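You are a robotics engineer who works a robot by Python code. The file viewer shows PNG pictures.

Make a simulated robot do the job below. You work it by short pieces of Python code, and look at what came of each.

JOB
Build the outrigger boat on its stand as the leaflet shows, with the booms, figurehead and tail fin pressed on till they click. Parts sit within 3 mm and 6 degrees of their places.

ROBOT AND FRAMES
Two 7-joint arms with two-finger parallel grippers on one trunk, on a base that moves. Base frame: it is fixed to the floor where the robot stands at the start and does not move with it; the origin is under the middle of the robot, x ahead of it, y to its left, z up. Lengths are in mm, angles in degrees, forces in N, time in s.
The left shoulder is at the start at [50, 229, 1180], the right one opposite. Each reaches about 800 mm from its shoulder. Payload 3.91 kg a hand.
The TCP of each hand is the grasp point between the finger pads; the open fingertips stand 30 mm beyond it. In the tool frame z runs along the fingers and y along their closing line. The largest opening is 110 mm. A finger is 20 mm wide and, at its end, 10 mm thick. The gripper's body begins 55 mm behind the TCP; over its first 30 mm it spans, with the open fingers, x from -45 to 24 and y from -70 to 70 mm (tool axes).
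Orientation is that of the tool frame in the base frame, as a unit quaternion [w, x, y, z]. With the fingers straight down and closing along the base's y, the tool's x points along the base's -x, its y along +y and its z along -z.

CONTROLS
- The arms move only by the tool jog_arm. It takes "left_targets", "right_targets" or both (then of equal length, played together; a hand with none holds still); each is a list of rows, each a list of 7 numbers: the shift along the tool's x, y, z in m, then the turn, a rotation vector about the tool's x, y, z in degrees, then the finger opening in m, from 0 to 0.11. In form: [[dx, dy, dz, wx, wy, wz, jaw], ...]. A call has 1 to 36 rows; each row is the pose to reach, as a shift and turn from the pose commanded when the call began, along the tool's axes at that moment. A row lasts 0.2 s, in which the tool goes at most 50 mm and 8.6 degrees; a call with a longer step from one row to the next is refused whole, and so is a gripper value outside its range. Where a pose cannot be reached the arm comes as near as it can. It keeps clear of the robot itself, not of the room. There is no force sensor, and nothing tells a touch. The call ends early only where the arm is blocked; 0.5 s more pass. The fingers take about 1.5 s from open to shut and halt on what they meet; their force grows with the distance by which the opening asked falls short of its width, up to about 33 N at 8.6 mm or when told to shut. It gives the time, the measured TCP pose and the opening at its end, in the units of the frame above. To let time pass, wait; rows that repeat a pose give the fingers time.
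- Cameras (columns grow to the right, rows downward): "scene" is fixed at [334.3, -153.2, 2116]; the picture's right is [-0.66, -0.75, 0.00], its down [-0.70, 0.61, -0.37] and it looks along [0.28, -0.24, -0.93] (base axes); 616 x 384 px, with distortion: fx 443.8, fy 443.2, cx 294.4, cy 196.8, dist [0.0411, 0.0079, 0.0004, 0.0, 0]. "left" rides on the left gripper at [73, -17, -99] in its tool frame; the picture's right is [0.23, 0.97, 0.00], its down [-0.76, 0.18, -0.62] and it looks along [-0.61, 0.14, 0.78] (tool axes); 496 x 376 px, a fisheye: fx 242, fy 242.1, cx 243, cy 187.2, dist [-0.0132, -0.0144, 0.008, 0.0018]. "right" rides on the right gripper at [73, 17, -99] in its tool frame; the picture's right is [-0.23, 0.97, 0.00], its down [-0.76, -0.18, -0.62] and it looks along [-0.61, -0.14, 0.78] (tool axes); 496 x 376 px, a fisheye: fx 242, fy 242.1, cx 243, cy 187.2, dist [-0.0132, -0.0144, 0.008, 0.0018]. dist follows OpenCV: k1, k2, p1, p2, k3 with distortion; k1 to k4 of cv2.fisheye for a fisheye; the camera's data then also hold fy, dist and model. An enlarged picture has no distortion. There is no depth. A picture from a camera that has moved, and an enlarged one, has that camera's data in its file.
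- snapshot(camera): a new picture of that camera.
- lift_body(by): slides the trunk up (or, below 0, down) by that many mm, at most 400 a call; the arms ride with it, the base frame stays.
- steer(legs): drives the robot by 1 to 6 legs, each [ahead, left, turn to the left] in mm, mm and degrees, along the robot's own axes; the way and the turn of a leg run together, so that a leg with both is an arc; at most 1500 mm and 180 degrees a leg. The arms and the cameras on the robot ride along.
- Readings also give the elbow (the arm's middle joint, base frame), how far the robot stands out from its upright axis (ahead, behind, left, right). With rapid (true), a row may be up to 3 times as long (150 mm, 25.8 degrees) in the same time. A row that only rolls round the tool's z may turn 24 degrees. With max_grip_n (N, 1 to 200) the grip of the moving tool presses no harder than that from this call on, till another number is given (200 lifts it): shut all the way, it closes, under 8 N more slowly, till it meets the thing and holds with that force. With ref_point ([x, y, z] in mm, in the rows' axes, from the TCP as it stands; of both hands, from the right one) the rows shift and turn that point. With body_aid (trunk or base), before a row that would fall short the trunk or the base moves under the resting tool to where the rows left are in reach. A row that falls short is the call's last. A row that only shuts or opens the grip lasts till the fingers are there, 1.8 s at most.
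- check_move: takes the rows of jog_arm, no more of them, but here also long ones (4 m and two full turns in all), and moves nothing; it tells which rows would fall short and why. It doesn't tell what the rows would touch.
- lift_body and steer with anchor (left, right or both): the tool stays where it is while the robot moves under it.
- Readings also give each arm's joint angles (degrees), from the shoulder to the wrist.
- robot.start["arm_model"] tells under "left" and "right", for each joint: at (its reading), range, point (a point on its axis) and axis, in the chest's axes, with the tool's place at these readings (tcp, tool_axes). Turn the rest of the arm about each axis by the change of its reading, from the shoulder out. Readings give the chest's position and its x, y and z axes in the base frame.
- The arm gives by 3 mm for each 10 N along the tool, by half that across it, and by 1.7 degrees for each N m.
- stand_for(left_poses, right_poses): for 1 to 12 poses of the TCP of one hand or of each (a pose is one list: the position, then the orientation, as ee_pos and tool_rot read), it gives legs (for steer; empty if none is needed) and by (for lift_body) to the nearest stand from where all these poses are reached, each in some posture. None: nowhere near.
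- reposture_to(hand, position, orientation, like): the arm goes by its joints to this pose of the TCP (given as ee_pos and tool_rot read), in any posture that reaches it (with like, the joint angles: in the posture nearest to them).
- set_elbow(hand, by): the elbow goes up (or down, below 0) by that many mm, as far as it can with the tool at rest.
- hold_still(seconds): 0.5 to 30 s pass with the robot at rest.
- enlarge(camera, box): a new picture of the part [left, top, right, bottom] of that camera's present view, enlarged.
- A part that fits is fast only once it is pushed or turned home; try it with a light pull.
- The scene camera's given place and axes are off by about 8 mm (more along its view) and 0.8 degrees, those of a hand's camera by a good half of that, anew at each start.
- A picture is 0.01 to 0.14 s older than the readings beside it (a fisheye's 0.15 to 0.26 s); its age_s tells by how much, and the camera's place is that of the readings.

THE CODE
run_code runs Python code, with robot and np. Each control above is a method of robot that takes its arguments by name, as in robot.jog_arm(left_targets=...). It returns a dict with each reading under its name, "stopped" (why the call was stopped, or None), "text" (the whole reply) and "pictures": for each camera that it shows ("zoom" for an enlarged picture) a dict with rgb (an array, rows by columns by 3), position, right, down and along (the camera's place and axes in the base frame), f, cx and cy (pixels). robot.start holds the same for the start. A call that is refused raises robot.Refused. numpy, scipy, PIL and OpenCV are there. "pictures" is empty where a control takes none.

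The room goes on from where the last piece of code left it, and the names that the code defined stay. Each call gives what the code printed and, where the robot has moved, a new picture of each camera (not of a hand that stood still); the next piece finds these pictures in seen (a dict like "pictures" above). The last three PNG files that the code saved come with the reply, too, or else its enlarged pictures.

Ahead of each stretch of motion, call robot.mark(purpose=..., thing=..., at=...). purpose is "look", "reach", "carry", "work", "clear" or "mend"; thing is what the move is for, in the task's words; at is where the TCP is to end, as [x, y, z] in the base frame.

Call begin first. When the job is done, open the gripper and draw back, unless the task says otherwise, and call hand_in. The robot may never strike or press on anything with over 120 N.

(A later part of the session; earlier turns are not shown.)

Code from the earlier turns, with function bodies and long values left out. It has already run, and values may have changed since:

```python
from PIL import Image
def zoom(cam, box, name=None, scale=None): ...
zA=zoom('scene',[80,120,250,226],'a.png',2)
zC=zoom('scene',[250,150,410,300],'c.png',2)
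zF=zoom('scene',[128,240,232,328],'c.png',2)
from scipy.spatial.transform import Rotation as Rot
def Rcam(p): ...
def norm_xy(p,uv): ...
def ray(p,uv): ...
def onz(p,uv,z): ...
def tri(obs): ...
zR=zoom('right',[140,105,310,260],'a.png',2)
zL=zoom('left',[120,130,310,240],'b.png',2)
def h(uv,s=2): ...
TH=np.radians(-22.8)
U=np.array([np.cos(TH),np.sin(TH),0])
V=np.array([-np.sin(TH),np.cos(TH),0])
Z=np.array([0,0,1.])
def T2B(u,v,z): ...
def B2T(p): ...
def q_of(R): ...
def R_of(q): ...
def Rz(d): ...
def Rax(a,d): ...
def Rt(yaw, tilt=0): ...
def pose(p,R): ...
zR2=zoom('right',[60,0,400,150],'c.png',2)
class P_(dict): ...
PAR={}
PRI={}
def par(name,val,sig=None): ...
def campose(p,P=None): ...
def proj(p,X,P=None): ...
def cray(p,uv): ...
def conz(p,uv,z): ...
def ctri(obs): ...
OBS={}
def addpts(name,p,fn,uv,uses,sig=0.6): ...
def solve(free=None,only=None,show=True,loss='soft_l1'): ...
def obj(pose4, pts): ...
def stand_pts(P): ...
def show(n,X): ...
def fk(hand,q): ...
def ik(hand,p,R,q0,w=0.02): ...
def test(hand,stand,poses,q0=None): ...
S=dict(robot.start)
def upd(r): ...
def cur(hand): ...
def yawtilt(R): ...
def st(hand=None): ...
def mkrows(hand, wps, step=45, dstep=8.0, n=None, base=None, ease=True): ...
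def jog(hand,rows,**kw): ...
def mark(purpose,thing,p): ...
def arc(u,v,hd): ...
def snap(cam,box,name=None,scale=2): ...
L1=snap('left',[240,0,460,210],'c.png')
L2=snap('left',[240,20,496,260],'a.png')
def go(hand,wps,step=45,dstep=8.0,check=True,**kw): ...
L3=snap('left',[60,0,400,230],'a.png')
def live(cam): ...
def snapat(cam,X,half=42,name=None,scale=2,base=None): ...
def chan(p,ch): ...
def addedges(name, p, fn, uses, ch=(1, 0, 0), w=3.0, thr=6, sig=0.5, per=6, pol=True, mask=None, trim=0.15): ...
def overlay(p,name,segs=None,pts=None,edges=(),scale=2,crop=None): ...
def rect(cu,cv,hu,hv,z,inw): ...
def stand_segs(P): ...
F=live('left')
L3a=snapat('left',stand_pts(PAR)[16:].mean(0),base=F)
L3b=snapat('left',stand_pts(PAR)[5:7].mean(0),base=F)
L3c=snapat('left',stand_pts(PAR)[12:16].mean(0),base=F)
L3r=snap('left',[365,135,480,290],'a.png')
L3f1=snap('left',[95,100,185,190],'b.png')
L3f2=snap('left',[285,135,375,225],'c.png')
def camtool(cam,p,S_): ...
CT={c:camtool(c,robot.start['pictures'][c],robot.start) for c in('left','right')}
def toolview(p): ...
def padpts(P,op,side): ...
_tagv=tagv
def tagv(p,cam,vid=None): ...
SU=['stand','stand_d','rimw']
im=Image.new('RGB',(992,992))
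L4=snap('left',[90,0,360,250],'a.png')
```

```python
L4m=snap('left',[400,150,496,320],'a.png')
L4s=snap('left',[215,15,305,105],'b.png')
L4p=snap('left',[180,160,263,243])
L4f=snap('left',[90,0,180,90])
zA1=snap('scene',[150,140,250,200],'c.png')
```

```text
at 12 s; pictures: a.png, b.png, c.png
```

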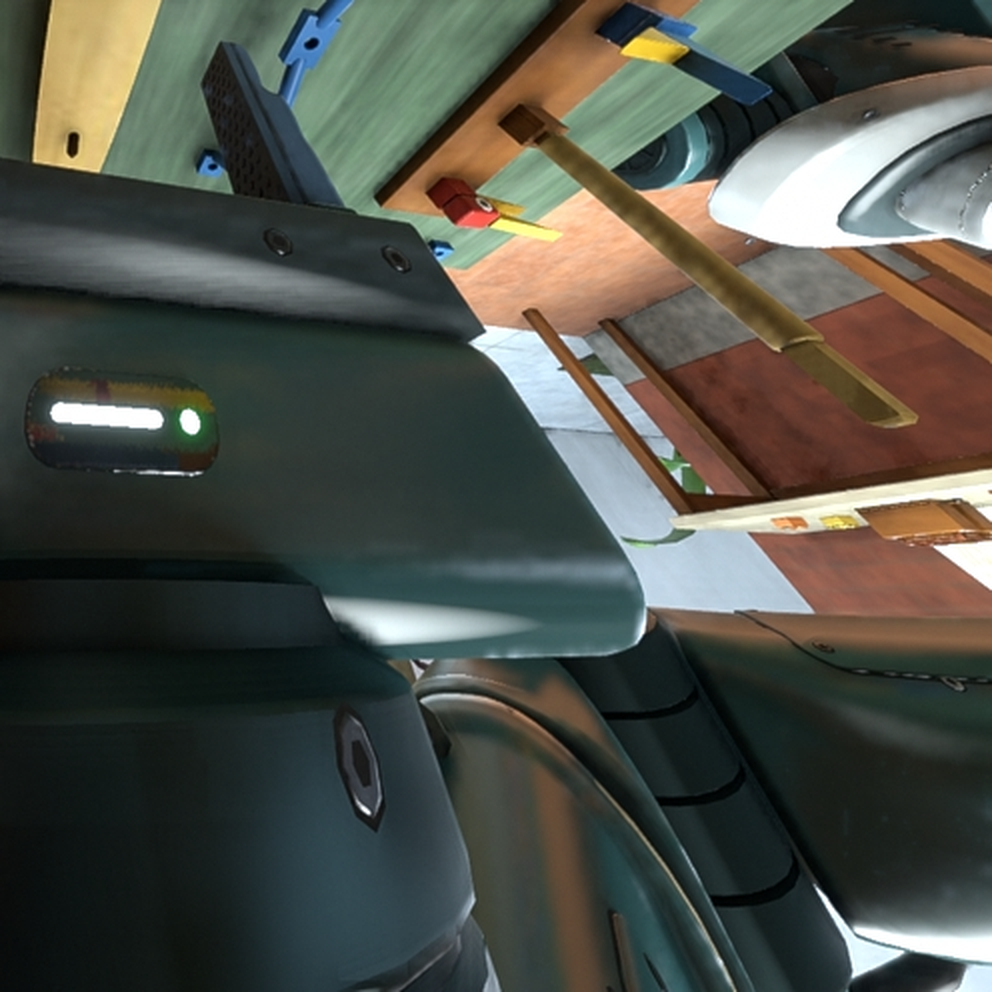

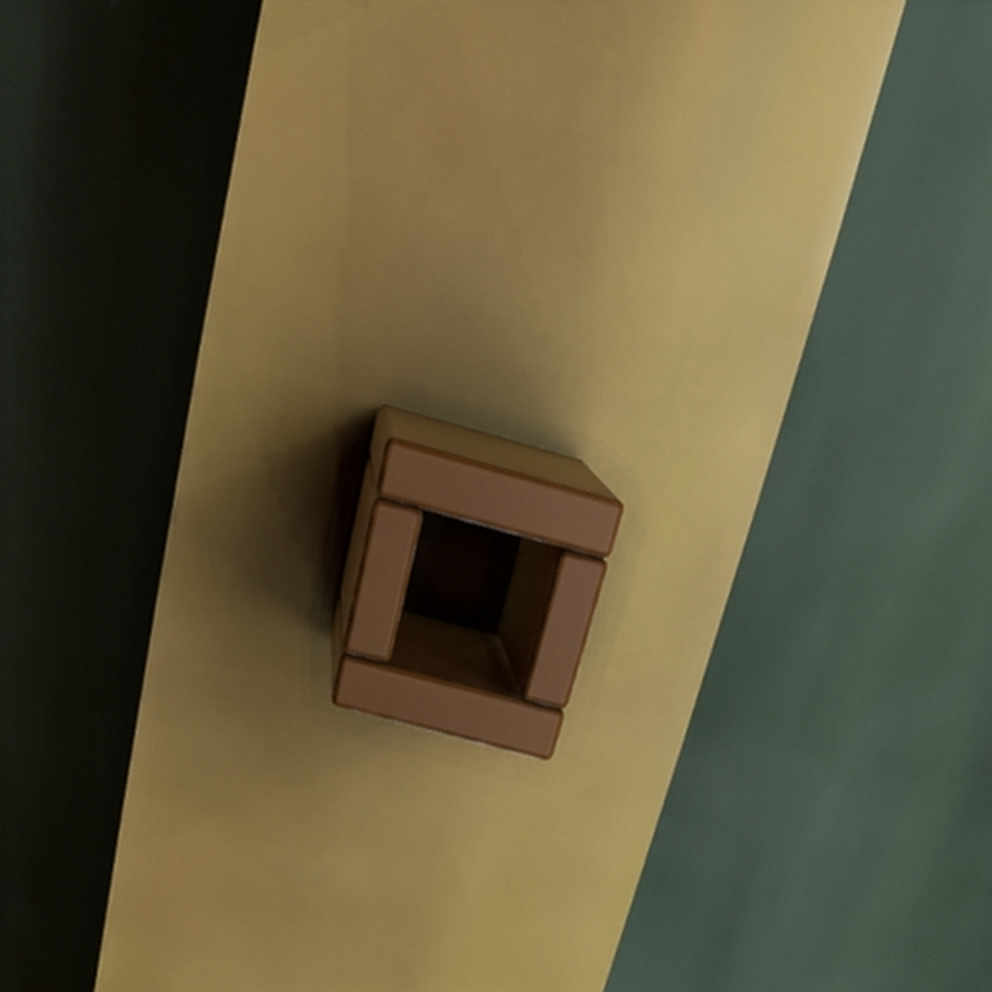

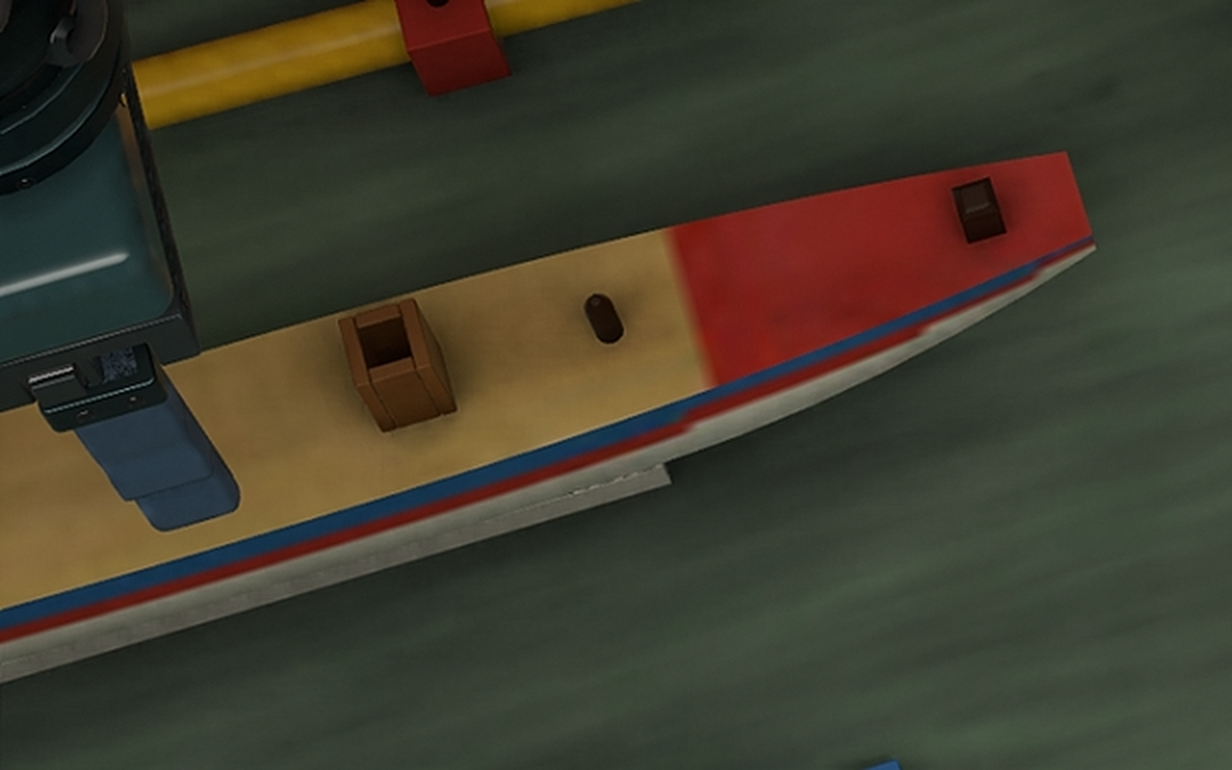

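```python
def obj6(p6,pts):  # u,v,z,yaw,roll(about v),pitch(about u), in table frame
    R=Rot.from_euler('ZYX',p6[3:6],degrees=True).as_matrix()
    q=np.atleast_2d(np.array(pts,float))@R.T+p6[:3]
    return np.outer(q[:,0],U)+np.outer(q[:,1],V)+np.outer(q[:,2],Z)
par('hull0',[1003,180,857,0,0,0],[50,50,50,10,.05,.05])
par('hstep',[-58,10,6,28],10)   # v, outer half, inner half, height
par('hend',[220,12],10);par('hpeg',[100,14],[5,5]);par('hkeel',[15.3,100,52],[1,5,10])
HV=np.array([-220,-180,-140,-100,-60,-20,20,60,100,140,180,220.]);par('hw',[12,17,22,25,27,28],6)
def hstep(P,sq=((1,-1),(-1,-1),(-1,1),(1,1)),r=1,z=None):
    v,o,i,hh=P['hstep'];a=(o if r==1 else i);return np.array([(s*a,v+t*a,hh if z is None else z) for s,t in sq])
def hull_segs_local(P):
    w=np.r_[P['hw'],P['hw'][::-1]];L=[]
    for i in range(len(HV)-1):
        for s in(1,-1): L.append([(s*w[i],HV[i],0),(s*w[i+1],HV[i+1],0),(0,HV[i],0)])
    return np.array(L,float)
def step_segs_local(P):
    v,o,i,hh=P['hstep'];return np.array(rect(0,v,o,o,hh,1)+rect(0,v,i,i,hh,-1),float)
HU=['hstep','hend','hpeg','hkeel','hw']
def H0(f): return lambda P:obj6(P['hull0'],f(P))
addpts('h0Ls',L4s,H0(lambda P:np.r_[hstep(P),hstep(P,r=0),hstep(P,z=0)[:2]]),h([(388,438),(626,501),(552,762),(332,704),(421,510),(565,553),(525,698),(391,661),(382,404),(582,459)]),['hull0']+HU,1.2)
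addpts('h0S1',zA1,H0(lambda P:np.r_[hstep(P),hstep(P,z=0)[1:3],[(P['hend'][1],-P['hend'][0],0),(-P['hend'][1],-P['hend'][0],0),(0,-P['hpeg'][0],0),(0,-P['hpeg'][0],P['hpeg'][1]),(-P['hkeel'][0],-P['hkeel'][1],-P['hkeel'][2])]]),h([(414,297),(430,365),(354,387),(337,319),(457,411),(385,433),(1066,151),(1092,236),(610,331),(597,300),(671,484)]),['hull0']+HU,.8)
addpts('h0S',zA,H0(lambda P:np.array([(P['hend'][1],P['hend'][0],0),(-P['hend'][1],P['hend'][0],0),(0,P['hpeg'][0],0),(0,P['hpeg'][0],P['hpeg'][1]),(-P['hkeel'][0],P['hkeel'][1],-P['hkeel'][2])])),h([(96,529),(106,580),(390,469),(377,454),(445,556)]),['hull0']+HU,.8)
addpts('h0L',L4,H0(lambda P:np.array([(0,-P['hpeg'][0],0),(0,-P['hpeg'][0],P['hpeg'][1]),(0,P['hpeg'][0],0),(0,P['hpeg'][0],P['hpeg'][1])])),h([(685,190),(695,166),(535,800),(534,828)]),['hull0']+HU,1)
solve(free=['h'],show=True)
def segs(posename,f): return lambda P:obj6(P[posename],f(P).reshape(-1,3)).reshape(-1,3,3)
for it,w in enumerate((6,3)):
    for n,p in (('L4',L4),('S',zA),('L4s',L4s),('L4p',L4p)):
        addedges('h0E'+n,p,segs('hull0',hull_segs_local),['hull0','hw'],ch=(1,0,0),w=w*(1 if n in('L4','S') else 2),sig=.6 if n in('L4','S') else 1.5,per=10)
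    solve(free=['h'],show=False)
solve(show=['h','c_','stand'])
overlay(L4,'a.png',np.r_[segs('hull0',hull_segs_local)(PAR),segs('hull0',step_segs_local)(PAR)],obj6(PAR['hull0'],[(0,s*PAR['hpeg'][0],z) for s in(1,-1) for z in(0,PAR['hpeg'][1])]),['h0EL4']);
```

```text
hend [219.97  12.17] +- [0.26 0.27]
hkeel [15.97 99.82 60.08] +- [0.8  0.36 1.77]
hpeg [100.02  17.28] +- [0.22 0.69]
hstep [-50.13   9.27   5.41  28.32] +- [0.19 0.05 0.07 0.49]
hull0 [998.74 182.78 862.02   0.12  -0.01   0.01] +- [0.09 0.17 0.35 0.07 0.05 0.05]
hw [12. 17. 22. 25. 27. 28.] +- [6. 6. 6. 6. 6. 6.]
{'h0Ls': 1.07, 'h0S1': 0.52, 'h0S': 0.47, 'h0L': 1.54}
c_left [ 3.34  4.21  1.21  0.03  0.42 -0.06] +- [0.22 0.46 0.94 0.05 0.05 0.05]
c_right [ 1.4  -3.02  2.34 -0.01  0.41 -0.69] +- [0.36 0.51 0.99 0.07 0.07 0.07]
c_scene [ 3.77  2.72 20.74 -1.26 -0.09 -0.1 ] +- [1.53 1.63 1.31 0.07 0.06 0.06]
hend [219.91  12.12] +- [0.33 0.28]
hkeel [16.02 99.82 60.79] +- [0.8  0.37 1.77]
hpeg [100.14  17.19] +- [0.25 0.62]
hstep [-50.03   9.33   5.44  28.18] +- [0.22 0.06 0.07 0.4 ]
hull0 [998.82 182.72 861.22   0.16  -0.05   0.02] +- [0.42 0.57 1.13 0.07 0.05 0.05]
hw [12.15 17.72 21.62 24.15 25.52 26.03] +- [0.32 0.24 0.17 0.12 0.1  0.11]
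stand [ 718.54 -239.08  821.88    0.11] +- [0.42 0.3  1.07 0.06]
stand_d [140.03 100.02  18.54  16.54  21.54 105.53] +- [0.14 0.11 0.04 0.03 0.06 0.12]
{'floorS': 0.97, 'floorR': 0.73, 'floorL': 1.12, 'standS': 0.84, 'standR': 0.79, 'standL': 1.04, 'standL1': 1.22, 'standL2': 0.82, 'standL3': 0.84, 'padL3a': 1.43, 'padL3b': 0.39, 'padL0': 1.05, 'padR0': 0.46, 'padR0b': 0.58, 'stES': 0.16, 'stER': 0.36, 'stEL1': 0.35, 'stEL2': 0.35, 'stEL3': 0.27, 'stEL3a': 0.17, 'stEL3b': 0.6, 'stEL3c': 0.12, 'h0Ls': 1.2, 'h0S1': 0.63, 'h0S': 0.39, 'h0L': 1.47, 'h0EL4': 0.31, 'h0ES': 0.15, 'h0EL4s': 0.12, 'h0EL4p': 0.11}
at 12 s; pictures: a.png
```

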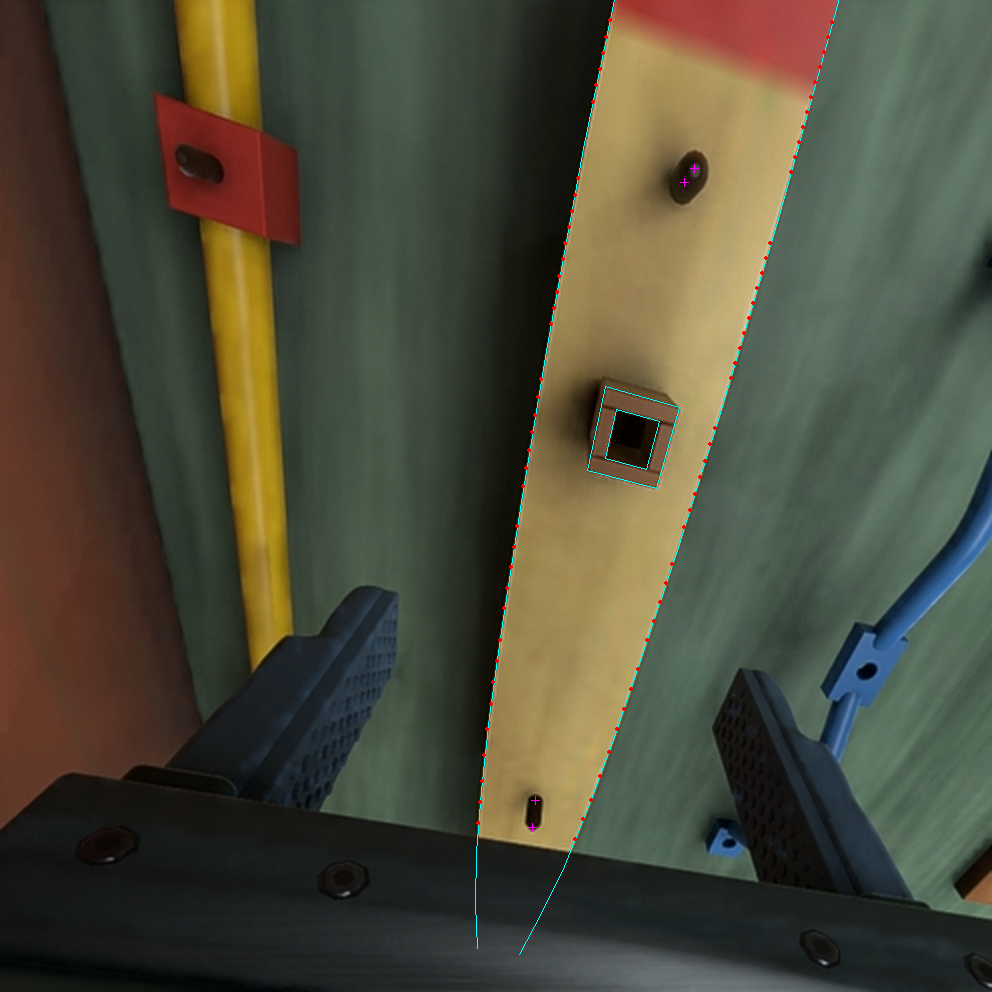

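```python
def armgap(hand='left',pt=(672,229.5,1005)):
    c=np.array(S['chest position']);A=np.array(S['chest axes']).T;sh=c+A@np.array([50,229 if hand=='left' else -229,0]);e=np.array(S[hand+'_elbow']);x=T2B(*pt)
    t=np.clip((x-sh)@(e-sh)/((e-sh)@(e-sh)),0,1);return round(float(np.linalg.norm(sh+t*(e-sh)-x)))
mark('reach','hull',(998.8,182.3,863))
r=upd(robot.set_elbow(hand='left',by=110));st('left');print(armgap())
if S['left_elbow'][2]>1140:
    r=go('left',[((999,182.3,905),Rt(90.15),76),((998.8,182.3,863),Rt(90.15),72)],step=35);print(armgap())
```

```text
left [1002.58  180.52  951.3 ] yaw 89.96 lean [0.44 0.25] open 83.7 q [ 49. 119. -64.  87. -71.  80. -53.] elbow [ 752.  346. 1186.]
chest [ 306.38  100.8  1089.7 ] head -66.5 t 13.6
133
left [999.07 183.71 863.4 ] yaw 90.05 lean [-0.25 -0.38] open 72.0 q [ 49. 115. -78.  88. -71.  66. -53.] elbow [ 769.  337. 1168.]
chest [ 306.56  100.88 1089.7 ] head -66.5 t 14.8
124
at 15 s; pictures: scene, left
```

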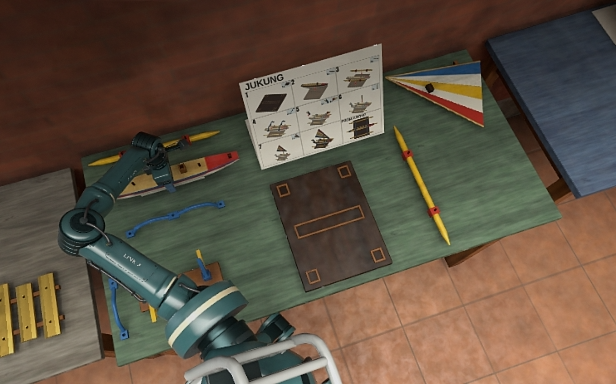

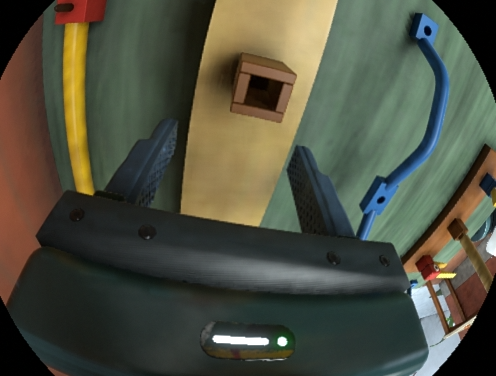

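```python
def hull_obs(tag,pose,views,w=4):
    for i,p in enumerate(views):
        big=p['f']>700
        addedges(f'{tag}E{i}',p,segs(pose,hull_segs_local),[pose,'hw'],ch=(1,0,0),w=w*(2 if big else 1),sig=1.2 if big else .6,per=10)
        if big: addedges(f'{tag}M{i}',p,segs(pose,step_segs_local),[pose,'hstep'],ch=(1,-1,0),w=w*1.5,thr=2,sig=1.2,per=10)
F5=live('left');L5=snap('left',[120,0,400,240]);L5s=snap('left',[215,40,315,140]);L5f=snap('left',[30,0,150,120]);L5b=snap('left',[340,0,496,240])
for w in (5,3):
    hull_obs('h0L5','hull0',[L5,L5s],w);solve(show=False)
solve(show=['hull','hstep','c_l','stand','v_L5'])
overlay(L5s,'a.png',np.r_[segs('hull0',hull_segs_local)(PAR),segs('hull0',step_segs_local)(PAR)],edges=['h0L5E1','h0L5M1']);
```

```text
c_left [ 3.24  4.21  0.84  0.02  0.45 -0.08] +- [0.22 0.46 0.93 0.05 0.05 0.05]
hstep [-50.21   9.25   5.56  28.73] +- [0.22 0.05 0.04 0.3 ]
hull0 [999.32 183.34 858.78   0.22  -0.07   0.03] +- [0.33 0.51 1.04 0.06 0.05 0.04]
stand [ 718.21 -238.99  822.27    0.15] +- [0.4  0.29 1.06 0.06]
stand_d [139.97  99.96  18.53  16.53  21.54 105.48] +- [0.13 0.1  0.04 0.03 0.06 0.12]
{'floorS': 0.98, 'floorR': 0.73, 'floorL': 1.11, 'standS': 0.84, 'standR': 0.8, 'standL': 1.05, 'standL1': 1.22, 'standL2': 0.82, 'standL3': 0.84, 'padL3a': 1.49, 'padL3b': 0.37, 'padL0': 0.94, 'padR0': 0.45, 'padR0b': 0.61, 'stES': 0.16, 'stER': 0.37, 'stEL1': 0.34, 'stEL2': 0.35, 'stEL3': 0.28, 'stEL3a': 0.17, 'stEL3b': 0.6, 'stEL3c': 0.13, 'h0Ls': 1.31, 'h0S1': 0.77, 'h0S': 0.47, 'h0L': 1.4, 'h0EL4': 0.33, 'h0ES': 0.19, 'h0EL4s': 0.08, 'h0EL4p': 0.14, 'h0L5E0': 0.22, 'h0L5M1': 0.36, 'h0L5E1': 0.11}
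at 15 s; pictures: a.png
```

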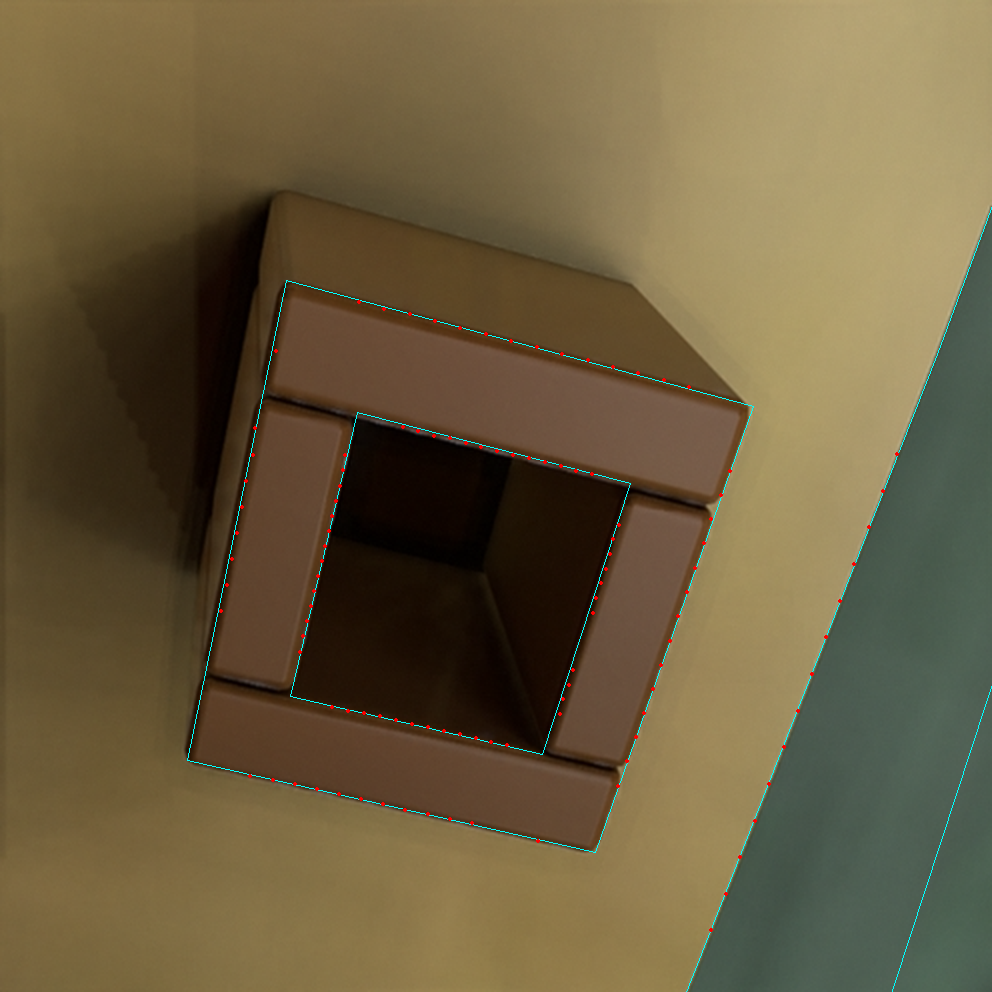

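```python
def grip(hand,jaw,**kw):
    r=jog(hand,[[0,0,0,0,0,0,jaw/1000]],**kw);st(hand);return r
r=grip('left',0)
if 46<S['left_opening']<54:
    mark('carry','hull',(718.3,-239,893))
    r=go('left',[((997,183,915),Rt(90.1)),((945,172,940),Rt(90.1)),((855,60,942),Rt(90.1)),((790,-105,935),Rt(90.1)),((725,-228,912),Rt(90.1)),((718.3,-239,895),Rt(90.1))],step=40);print(armgap())
```

```text
left [998.9  183.86 863.8 ] yaw 90.06 lean [-0.48 -0.51] open 51.2 q [ 49. 116. -78.  88. -71.  66. -53.] elbow [ 769.  337. 1168.]
chest [ 306.47  100.84 1089.7 ] head -66.5 t 16.0
left [ 718.82 -241.41  890.1 ] yaw 90.21 lean [0.51 0.35] open 51.2 q [  70.   47.  -65.   99. -102.  102.   24.] elbow [ 821.   36. 1022.]
chest [ 306.73  100.73 1090.6 ] head -66.5 t 19.8
142
at 20 s; pictures: scene, left
```

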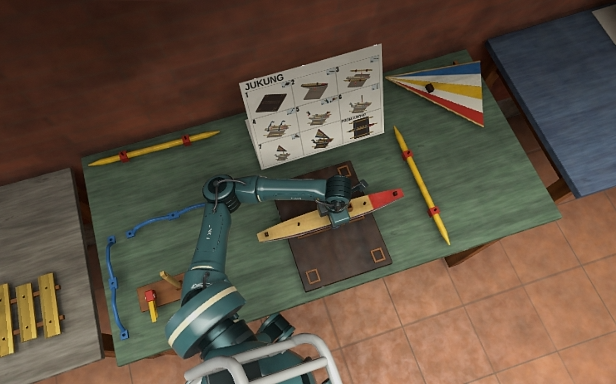

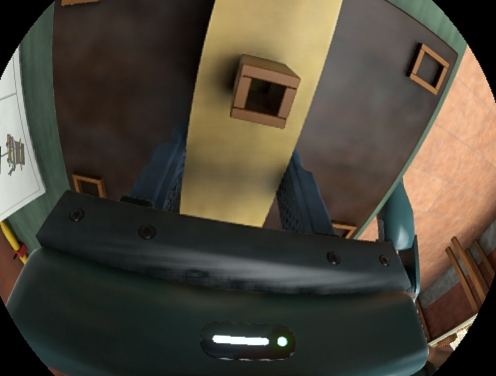

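```python
def newpose(name,val,sig=(20,20,20,5,3,3)):
    PAR.pop(name,None);par(name,val,sig)
def stand_obs(tag,views,w=3):
    for i,p in enumerate(views):
        big=p['f']>700 and p['cam']!='scene'
        addedges(f'{tag}T{i}',p,stand_segs,SU,w=w*(2 if big else 1),sig=.8 if big else .5,thr=8)
F6=live('left');L6=snap('left',[40,0,470,260]);L6s=snap('left',[215,40,315,140]);L6h=snap('left',[150,0,370,220])
sq=stand_pts(PAR).reshape(5,4,3).mean(1)
L6q=[snapat('left',sq[i],45,base=F6) for i in (0,3,4)]
S6=snap('scene',[250,170,410,270]);S6a=snap('scene',[280,200,380,262],'b.png');S6m=snap('scene',[128,240,232,328])
t,R=L6['tool'];print(B2T(t))
newpose('hull1',[718.8,-241,885,0.2,0,0])
im=Image.new('RGB',(992,992))
im.paste(overlay(L6,None,np.r_[stand_segs(PAR),segs('hull1',hull_segs_local)(PAR)],scale=1),(0,0))
for i,p in enumerate(L6q): im.paste(overlay(p,None,stand_segs(PAR),scale=1),(496*((i+1)%2),496*((i+1)//2)))
im.save('a.png')
Image.fromarray(np.r_[S6m['rgb'],zF['rgb']]).save('c.png')
```

```text
[ 718.15 -241.52  891.1 ]
at 20 s; pictures: b.png, a.png, c.png
```

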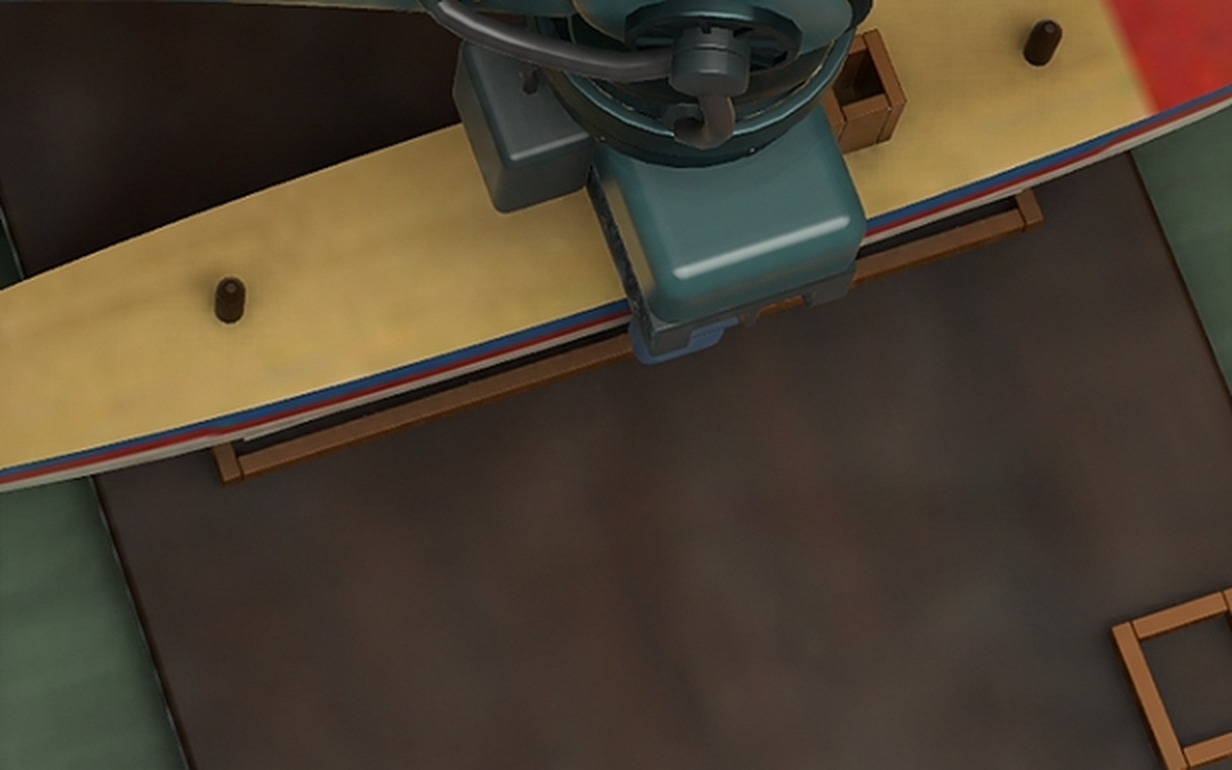

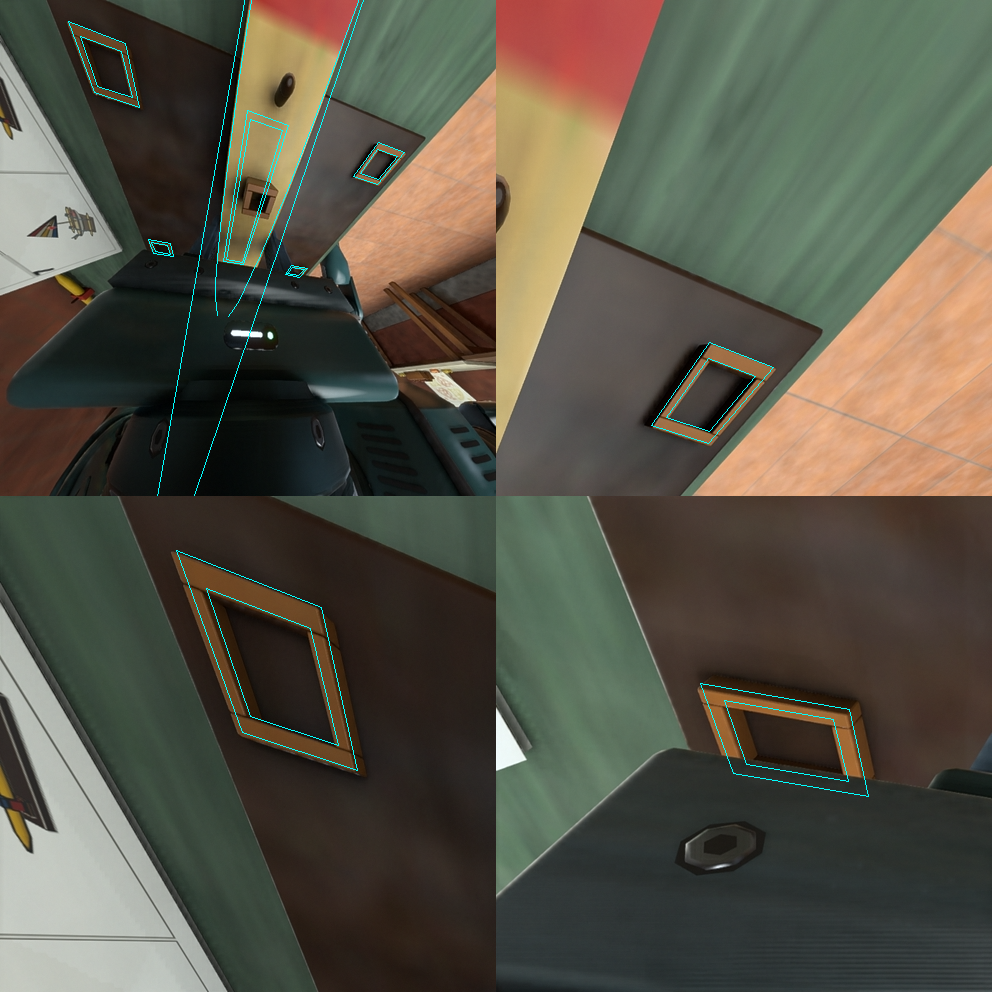

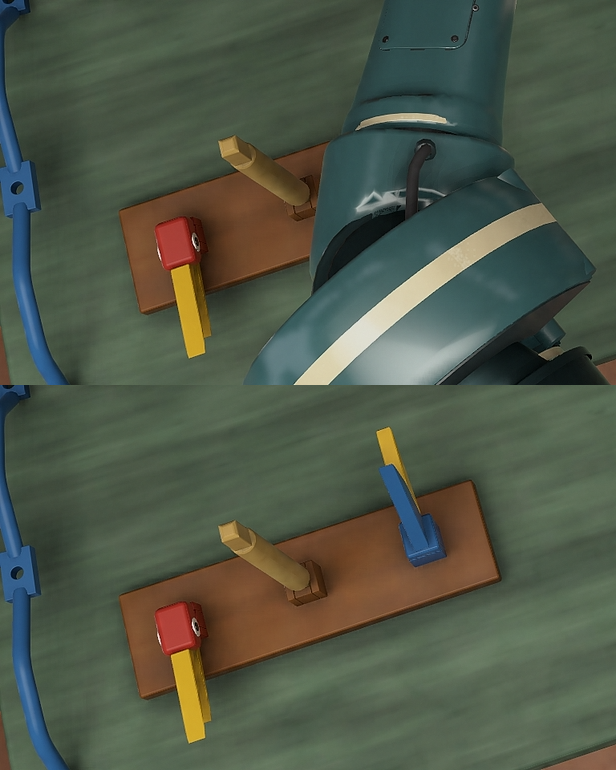

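```python
def stand_sel(ids): 
    ii=np.concatenate([np.arange(8*i,8*i+8) for i in ids]);return lambda P:stand_segs(P)[ii]
def sq_obs(tag,p,ids,w,mask=None,sig=.8): return addedges(tag,p,stand_sel(ids),SU,w=w,sig=sig,thr=3.5,mask=mask)
def hp(pose,f): return lambda P:obj6(P[pose],f(P))
addpts('h1S',S6a,hp('hull1',lambda P:np.r_[[(0,P['hpeg'][0],0),(0,P['hpeg'][0],P['hpeg'][1]),(0,-P['hpeg'][0],0),(0,-P['hpeg'][0],P['hpeg'][1]),(-P['hkeel'][0],P['hkeel'][1],-P['hkeel'][2])],hstep(P)[:2],hstep(P,z=0)[1:2]]),h([(229,311),(231,286),(1038,54),(1048,27),(245,440),(877,29),(907,98),(891,138)]),['hull1']+HU,1.0)
solve(free=['hull1'],show=False)
for w in (7,4,3):
    sq_obs('h1T0',L6q[0],[0],w);sq_obs('h1T1',L6q[1],[3],w*1.3);sq_obs('h1T2',L6q[2],[4],w*1.3,mask=lambda x:x[1]<245+0.14*(x[0]-160))
    sq_obs('h1T3',S6a,[0],3,sig=.5);addedges('h1T4',S6a,lambda P:stand_segs(P)[[8,12]],SU,w=2.5,mask=lambda x:not(305<x[0]<440))
    hull_obs('h1L','hull1',[L6s],w)
    addedges('h1Lh',L6h,segs('hull1',hull_segs_local),['hull1','hw'],w=w,sig=.6,per=10,mask=lambda x:x[1]<330)
    addedges('h1SE',S6,segs('hull1',hull_segs_local),['hull1','hw'],w=min(w,3),sig=.6,per=10,thr=20,mask=lambda x:not(255<x[0]<420))
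    solve(show=False)
solve(show=['h','c_l','stand','v_'+L6['vid']])
def rel(pose):
    return PAR[pose][:2]-PAR['stand'][:2],PAR[pose][3]-PAR['stand'][3]
k=PAR['hkeel'];print('keel ends',B2T(obj6(PAR['hull1'],[(0,-100,-k[2]),(0,100,-k[2])]))-B2T(obj(PAR['stand'],[(0,-100,0),(0,100,0)])))
im=Image.new('RGB',(1112,881))
im.paste(overlay(L6h,None,edges=['h1Lh'],scale=1),(0,0));im.paste(overlay(L6s,None,segs('hull1',step_segs_local)(PAR),edges=['h1LE0','h1LM0'],scale=1),(496,0))
im.paste(overlay(S6,None,edges=['h1SE'],scale=1),(0,496));im.paste(overlay(L6q[1],None,stand_sel([3])(PAR),edges=['h1T1'],scale=1),(616,496));im.save('a.png')
```

```text
c_left [ 3.09  4.06  0.37 -0.05  0.5  -0.04] +- [0.19 0.46 0.78 0.04 0.04 0.04]
hend [220.4   12.16] +- [0.29 0.28]
hkeel [15.4  99.93 61.5 ] +- [0.65 0.32 1.57]
hpeg [100.55  17.02] +- [0.17 0.53]
hstep [-50.51   9.3    5.59  28.25] +- [0.17 0.04 0.03 0.27]
hull0 [999.42 183.48 859.27   0.2   -0.08   0.04] +- [0.32 0.43 0.93 0.05 0.05 0.04]
hull1 [ 719.09 -242.53  885.1     0.71   -0.12    1.64] +- [0.29 0.32 0.98 0.11 0.19 0.34]
hw [12.34 17.82 21.81 24.26 25.64 26.12] +- [0.21 0.15 0.12 0.08 0.08 0.08]
stand [ 717.99 -238.73  823.32    0.18] +- [0.27 0.26 0.89 0.04]
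stand_d [139.94  99.8   18.52  16.53  21.59 105.34] +- [0.11 0.08 0.03 0.03 0.05 0.1 ]
v_L8 [ 0.13 -0.51  0.65  0.    0.01  0.04] +- [0.28 0.3  0.25 0.04 0.03 0.03]
{'floorS': 0.99, 'floorR': 0.74, 'floorL': 1.1, 'standS': 0.84, 'standR': 0.8, 'standL': 1.13, 'standL1': 1.24, 'standL2': 0.83, 'standL3': 0.88, 'padL3a': 1.5, 'padL3b': 0.34, 'padL0': 0.9, 'padR0': 0.44, 'padR0b': 0.67, 'stES': 0.19, 'stER': 0.35, 'stEL1': 0.34, 'stEL2': 0.35, 'stEL3': 0.31, 'stEL3a': 0.18, 'stEL3b': 0.63, 'stEL3c': 0.18, 'h0Ls': 1.27, 'h0S1': 0.72, 'h0S': 0.61, 'h0L': 1.43, 'h0EL4': 0.34, 'h0ES': 0.17, 'h0EL4s': 0.08, 'h0EL4p': 0.15, 'h0L5E0': 0.25, 'h0L5M1': 0.37, 'h0L5E1': 0.1, 'h1S': 1.04, 'h1T0': 0.16, 'h1T1': 0.35, 'h1T2': 0.23, 'h1T3': 0.33, 'h1T4': 0.41, 'h1LM0': 0.35, 'h1Lh': 0.37, 'h1SE': 0.23}
keel ends [[ 2.14 -2.   -2.55]
 [ 0.27 -2.09  3.16]]
at 20 s; pictures: a.png
```

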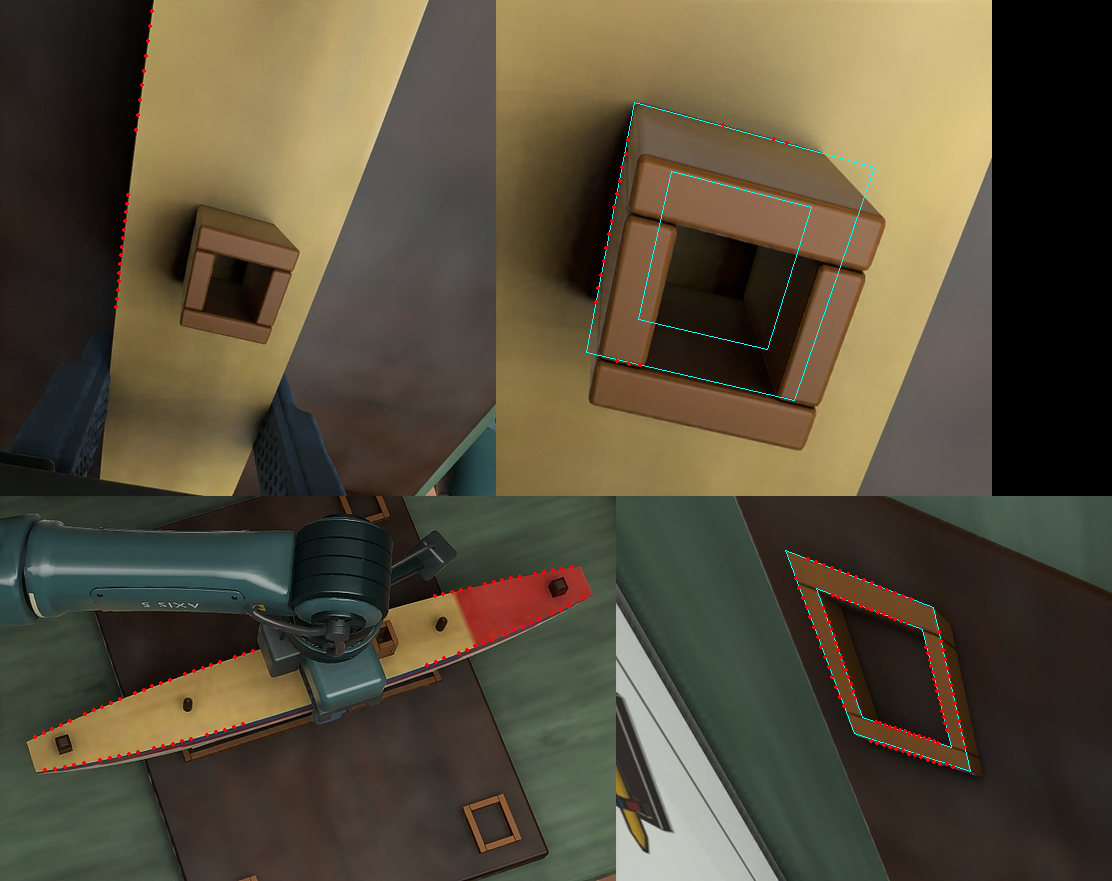

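```python
for k in ('h1LM0','h1LE0','h1Lh'): OBS.pop(k,None)
addpts('h1Ls',L6s,hp('hull1',lambda P:np.r_[hstep(P),hstep(P,r=0),hstep(P,z=0)[:2]]),[(144,154),(391,217),(310,451),(93,402),(181,223),(327,263),(283,398),(149,367),(139,102),(328,152)],['hull1']+HU,2.5)
solve(show=False)
for w in (5,3):
    hull_obs('h1L','hull1',[L6s],w)
    addedges('h1Lh',L6h,segs('hull1',hull_segs_local),['hull1','hw'],w=w,sig=.6,per=10,mask=lambda x:x[1]<330)
    addedges('h1Lw',L6,segs('hull1',hull_segs_local),['hull1','hw'],w=2,sig=.6,per=10,mask=lambda x:x[1]<200)
    addedges('h1SE',S6,segs('hull1',hull_segs_local),['hull1','hw'],w=min(w,3),sig=.6,per=10,thr=20,mask=lambda x:not(255<x[0]<420))
    solve(show=False)
solve(show=['h','c_l','stand','v_'+L6['vid']])
k=PAR['hkeel'];print('keel ends',B2T(obj6(PAR['hull1'],[(0,-100,-k[2]),(0,100,-k[2])]))-B2T(obj(PAR['stand'],[(0,-100,0),(0,100,0)])))
im=Image.new('RGB',(992,496))
im.paste(overlay(L6h,None,edges=['h1Lh'],scale=1),(0,0));im.paste(overlay(L6s,None,segs('hull1',step_segs_local)(PAR),edges=['h1LE0','h1LM0'],scale=1),(496,0));im.save('a.png')
```

```text
c_left [ 3.42  4.11  0.57 -0.02  0.44 -0.08] +- [0.2  0.46 0.78 0.04 0.04 0.04]
hend [220.    12.13] +- [0.29 0.28]
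hkeel [15.8  99.74 60.99] +- [0.62 0.3  1.54]
hpeg [100.1   17.44] +- [0.17 0.53]
hstep [-50.07   9.25   5.54  28.57] +- [0.16 0.04 0.03 0.25]
hull0 [999.15 183.01 859.32   0.22  -0.08   0.04] +- [0.32 0.42 0.93 0.05 0.05 0.04]
hull1 [ 718.37 -241.28  888.99    0.49   -0.75    0.83] +- [0.27 0.3  0.9  0.06 0.1  0.14]
hw [12.15 17.63 21.69 24.24 25.6  26.07] +- [0.21 0.15 0.11 0.07 0.07 0.08]
stand [ 718.13 -238.75  823.14    0.16] +- [0.27 0.26 0.89 0.04]
stand_d [139.86  99.86  18.53  16.53  21.55 105.37] +- [0.11 0.08 0.03 0.03 0.05 0.1 ]
v_L8 [ 0.29 -0.77  0.59 -0.02 -0.03  0.01] +- [0.28 0.3  0.25 0.04 0.03 0.03]
{'floorS': 0.98, 'floorR': 0.74, 'floorL': 1.11, 'standS': 0.81, 'standR': 0.79, 'standL': 1.08, 'standL1': 1.24, 'standL2': 0.82, 'standL3': 0.87, 'padL3a': 1.25, 'padL3b': 0.63, 'padL0': 1.17, 'padR0': 0.51, 'padR0b': 0.59, 'stES': 0.22, 'stER': 0.36, 'stEL1': 0.33, 'stEL2': 0.34, 'stEL3': 0.28, 'stEL3a': 0.18, 'stEL3b': 0.63, 'stEL3c': 0.13, 'h0Ls': 1.26, 'h0S1': 0.74, 'h0S': 0.45, 'h0L': 1.4, 'h0EL4': 0.34, 'h0ES': 0.18, 'h0EL4s': 0.08, 'h0EL4p': 0.16, 'h0L5E0': 0.23, 'h0L5M1': 0.39, 'h0L5E1': 0.1, 'h1S': 0.71, 'h1T0': 0.11, 'h1T1': 0.33, 'h1T2': 0.17, 'h1T3': 0.3, 'h1T4': 0.28, 'h1SE': 0.15, 'h1Ls': 0.73, 'h1LE0': 0.08, 'h1LM0': 0.32, 'h1Lh': 0.14, 'h1Lw': 0.27}
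keel ends [[ 1.62 -1.62  3.41]
 [ 0.42 -1.65  6.31]]
at 20 s; pictures: a.png
```

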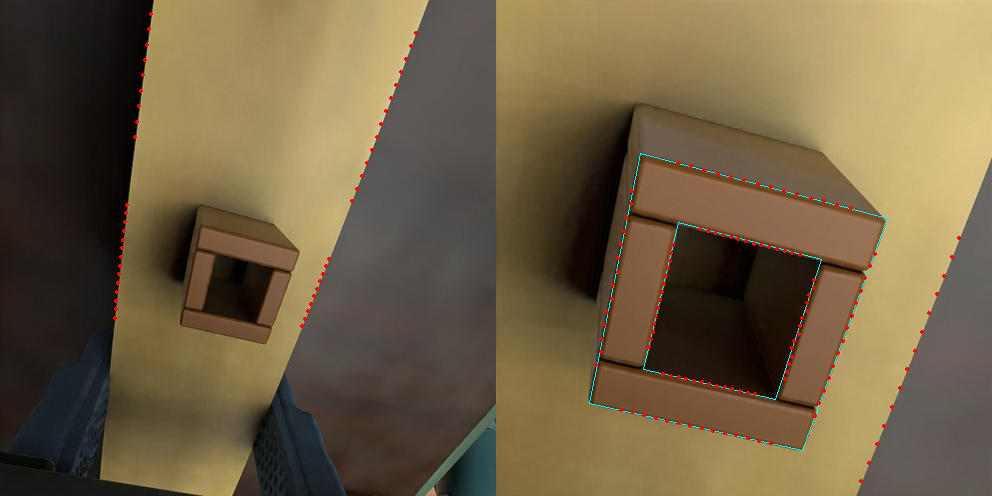

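```python
TB=Rz(np.degrees(TH))
def M6(p6):
    M=np.eye(4);M[:3,:3]=TB@Rot.from_euler('ZYX',p6[3:6],degrees=True).as_matrix();M[:3,3]=T2B(*p6[:3]);return M
def P6(M): return np.r_[B2T(M[:3,3]),Rot.from_matrix(TB.T@M[:3,:3]).as_euler('ZYX',degrees=True)]
def Mcam(p):
    o,R=campose(p);M=np.eye(4);M[:3,:3]=R;M[:3,3]=o;return M
def Mtool(hand):
    t,R=cur(hand);M=np.eye(4);M[:3,:3]=R;M[:3,3]=t;return M
def carried(p6,vold,vnew): return P6(Mcam(vnew)@np.linalg.inv(Mcam(vold))@M6(p6))
def tool_for(hand,now,target):
    M=M6(np.array(target,float))@np.linalg.inv(M6(now))@Mtool(hand);return (B2T(M[:3,3]),M[:3,:3])
def brief(*names):
    for n in names: print(n,PAR[n])
def hull_measure(tag,prev,prevview,stand_ids=(0,3,4)):
    F=live('left');s=snap('left',[215,40,315,140]);hh=snap('left',[150,0,370,220])
    q=[snapat('left',sq[i],45,base=F) for i in stand_ids]
    newpose(tag,carried(PAR[prev],prevview,s),(3,3,3,1,1,1))
    for w in (8,5,3):
        for i,p in zip(stand_ids,q): sq_obs(f'{tag}T{i}',p,[i],w*1.3,mask=(lambda x:x[1]<235+0.14*(x[0]-160)) if i==4 else None)
        hull_obs(tag+'L',tag,[s],3)
        addedges(tag+'Lh',hh,segs(tag,hull_segs_local),[tag,'hw'],w=3,sig=.6,per=10,mask=lambda x:x[1]<330)
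        solve(only=[tag],free=[tag,'v_'+s['vid']],show=(w==3))
    k=PAR['hkeel'];print('keel ends',B2T(obj6(PAR[tag],[(0,-100,-k[2]),(0,100,-k[2])]))-B2T(obj(PAR['stand'],[(0,-100,0),(0,100,0)])))
    return s
sd=PAR['stand']
r=go('left',[tool_for('left',PAR['hull1'],[sd[0],sd[1],887,sd[3],0,0])])
V7=hull_measure('hull2','hull1',L6s)
```

```text
left [ 718.46 -237.98  888.9 ] yaw 89.96 lean [-0.44 -0.67] open 51.2 q [  69.   48.  -64.  100. -102.  101.   24.] elbow [ 820.   41. 1021.]
chest [ 306.64  100.7  1090.6 ] head -66.5 t 20.4
hull2 [ 718.87 -238.35  887.7     0.02    0.08    0.06] +- [0.16 0.15 0.31 0.11 0.09 0.29]
v_L9 [ 1.23 -0.94 -0.78 -0.14 -0.14  0.05] +- [0.14 0.11 0.07 0.03 0.02 0.02]
{'hull2T0': 0.16, 'hull2T3': 0.4, 'hull2T4': 0.34, 'hull2LE0': 0.08, 'hull2LM0': 0.39, 'hull2Lh': 0.11}
keel ends [[0.41 0.46 3.46]
 [0.9  0.46 3.66]]
at 20 s; pictures: scene, 122_zoom.png, 123_zoom.png, 124_zoom.png
```

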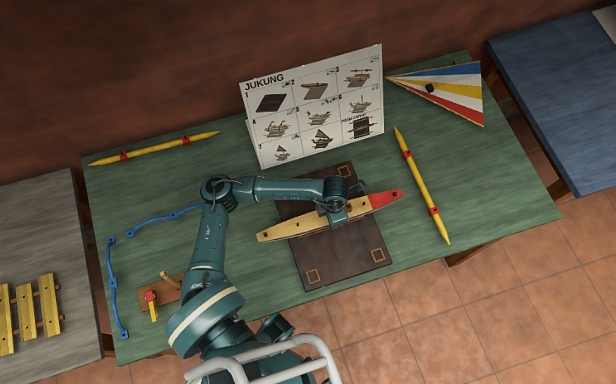

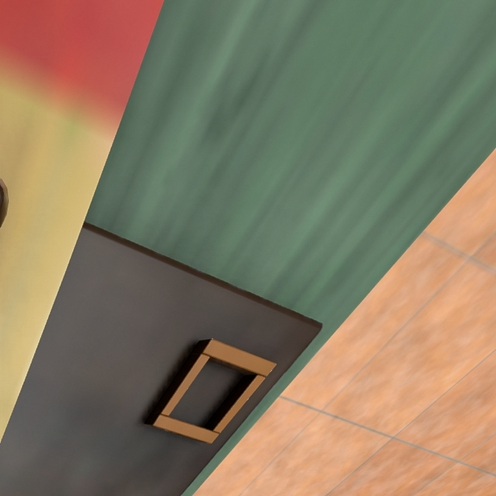

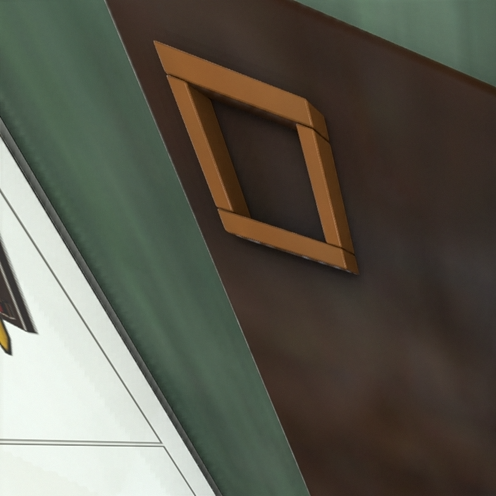

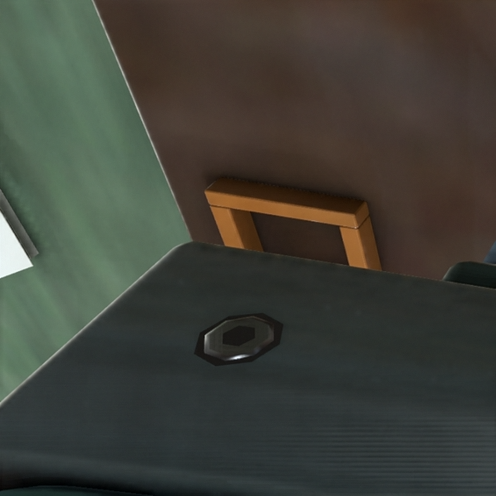

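```python
def blank(): Image.new('RGB',(8,8)).save('z.png')
t=tool_for('left',PAR['hull2'],[sd[0],sd[1],885,sd[3],0.08,0.06])
r=go('left',[t,(t[0]+[0,0,-8.5],t[1])],step=4)
V8=hull_measure('hull3','hull2',V7)
S8=snap('scene',[280,200,380,262],'a.png')
```

```text
left [ 719.32 -238.49  879.  ] yaw 89.96 lean [-0.32 -0.48] open 51.2 q [  68.   48.  -65.  100. -103.  100.   24.] elbow [ 822.   42. 1019.]
chest [ 306.47  100.84 1090.7 ] head -66.5 t 21.3
hull3 [ 718.62 -239.01  879.16    0.16    0.14   -0.09] +- [0.15 0.15 0.31 0.11 0.09 0.29]
v_L10 [ 1.19  0.84 -1.55  0.15  0.12  0.03] +- [0.14 0.1  0.07 0.03 0.02 0.02]
{'hull3T0': 0.16, 'hull3T3': 0.37, 'hull3T4': 0.31, 'hull3LE0': 0.07, 'hull3LM0': 0.36, 'hull3Lh': 0.1}
keel ends [[ 0.33 -0.36 -4.81]
 [ 0.34 -0.36 -5.13]]
at 21 s; pictures: scene, left, a.png
```

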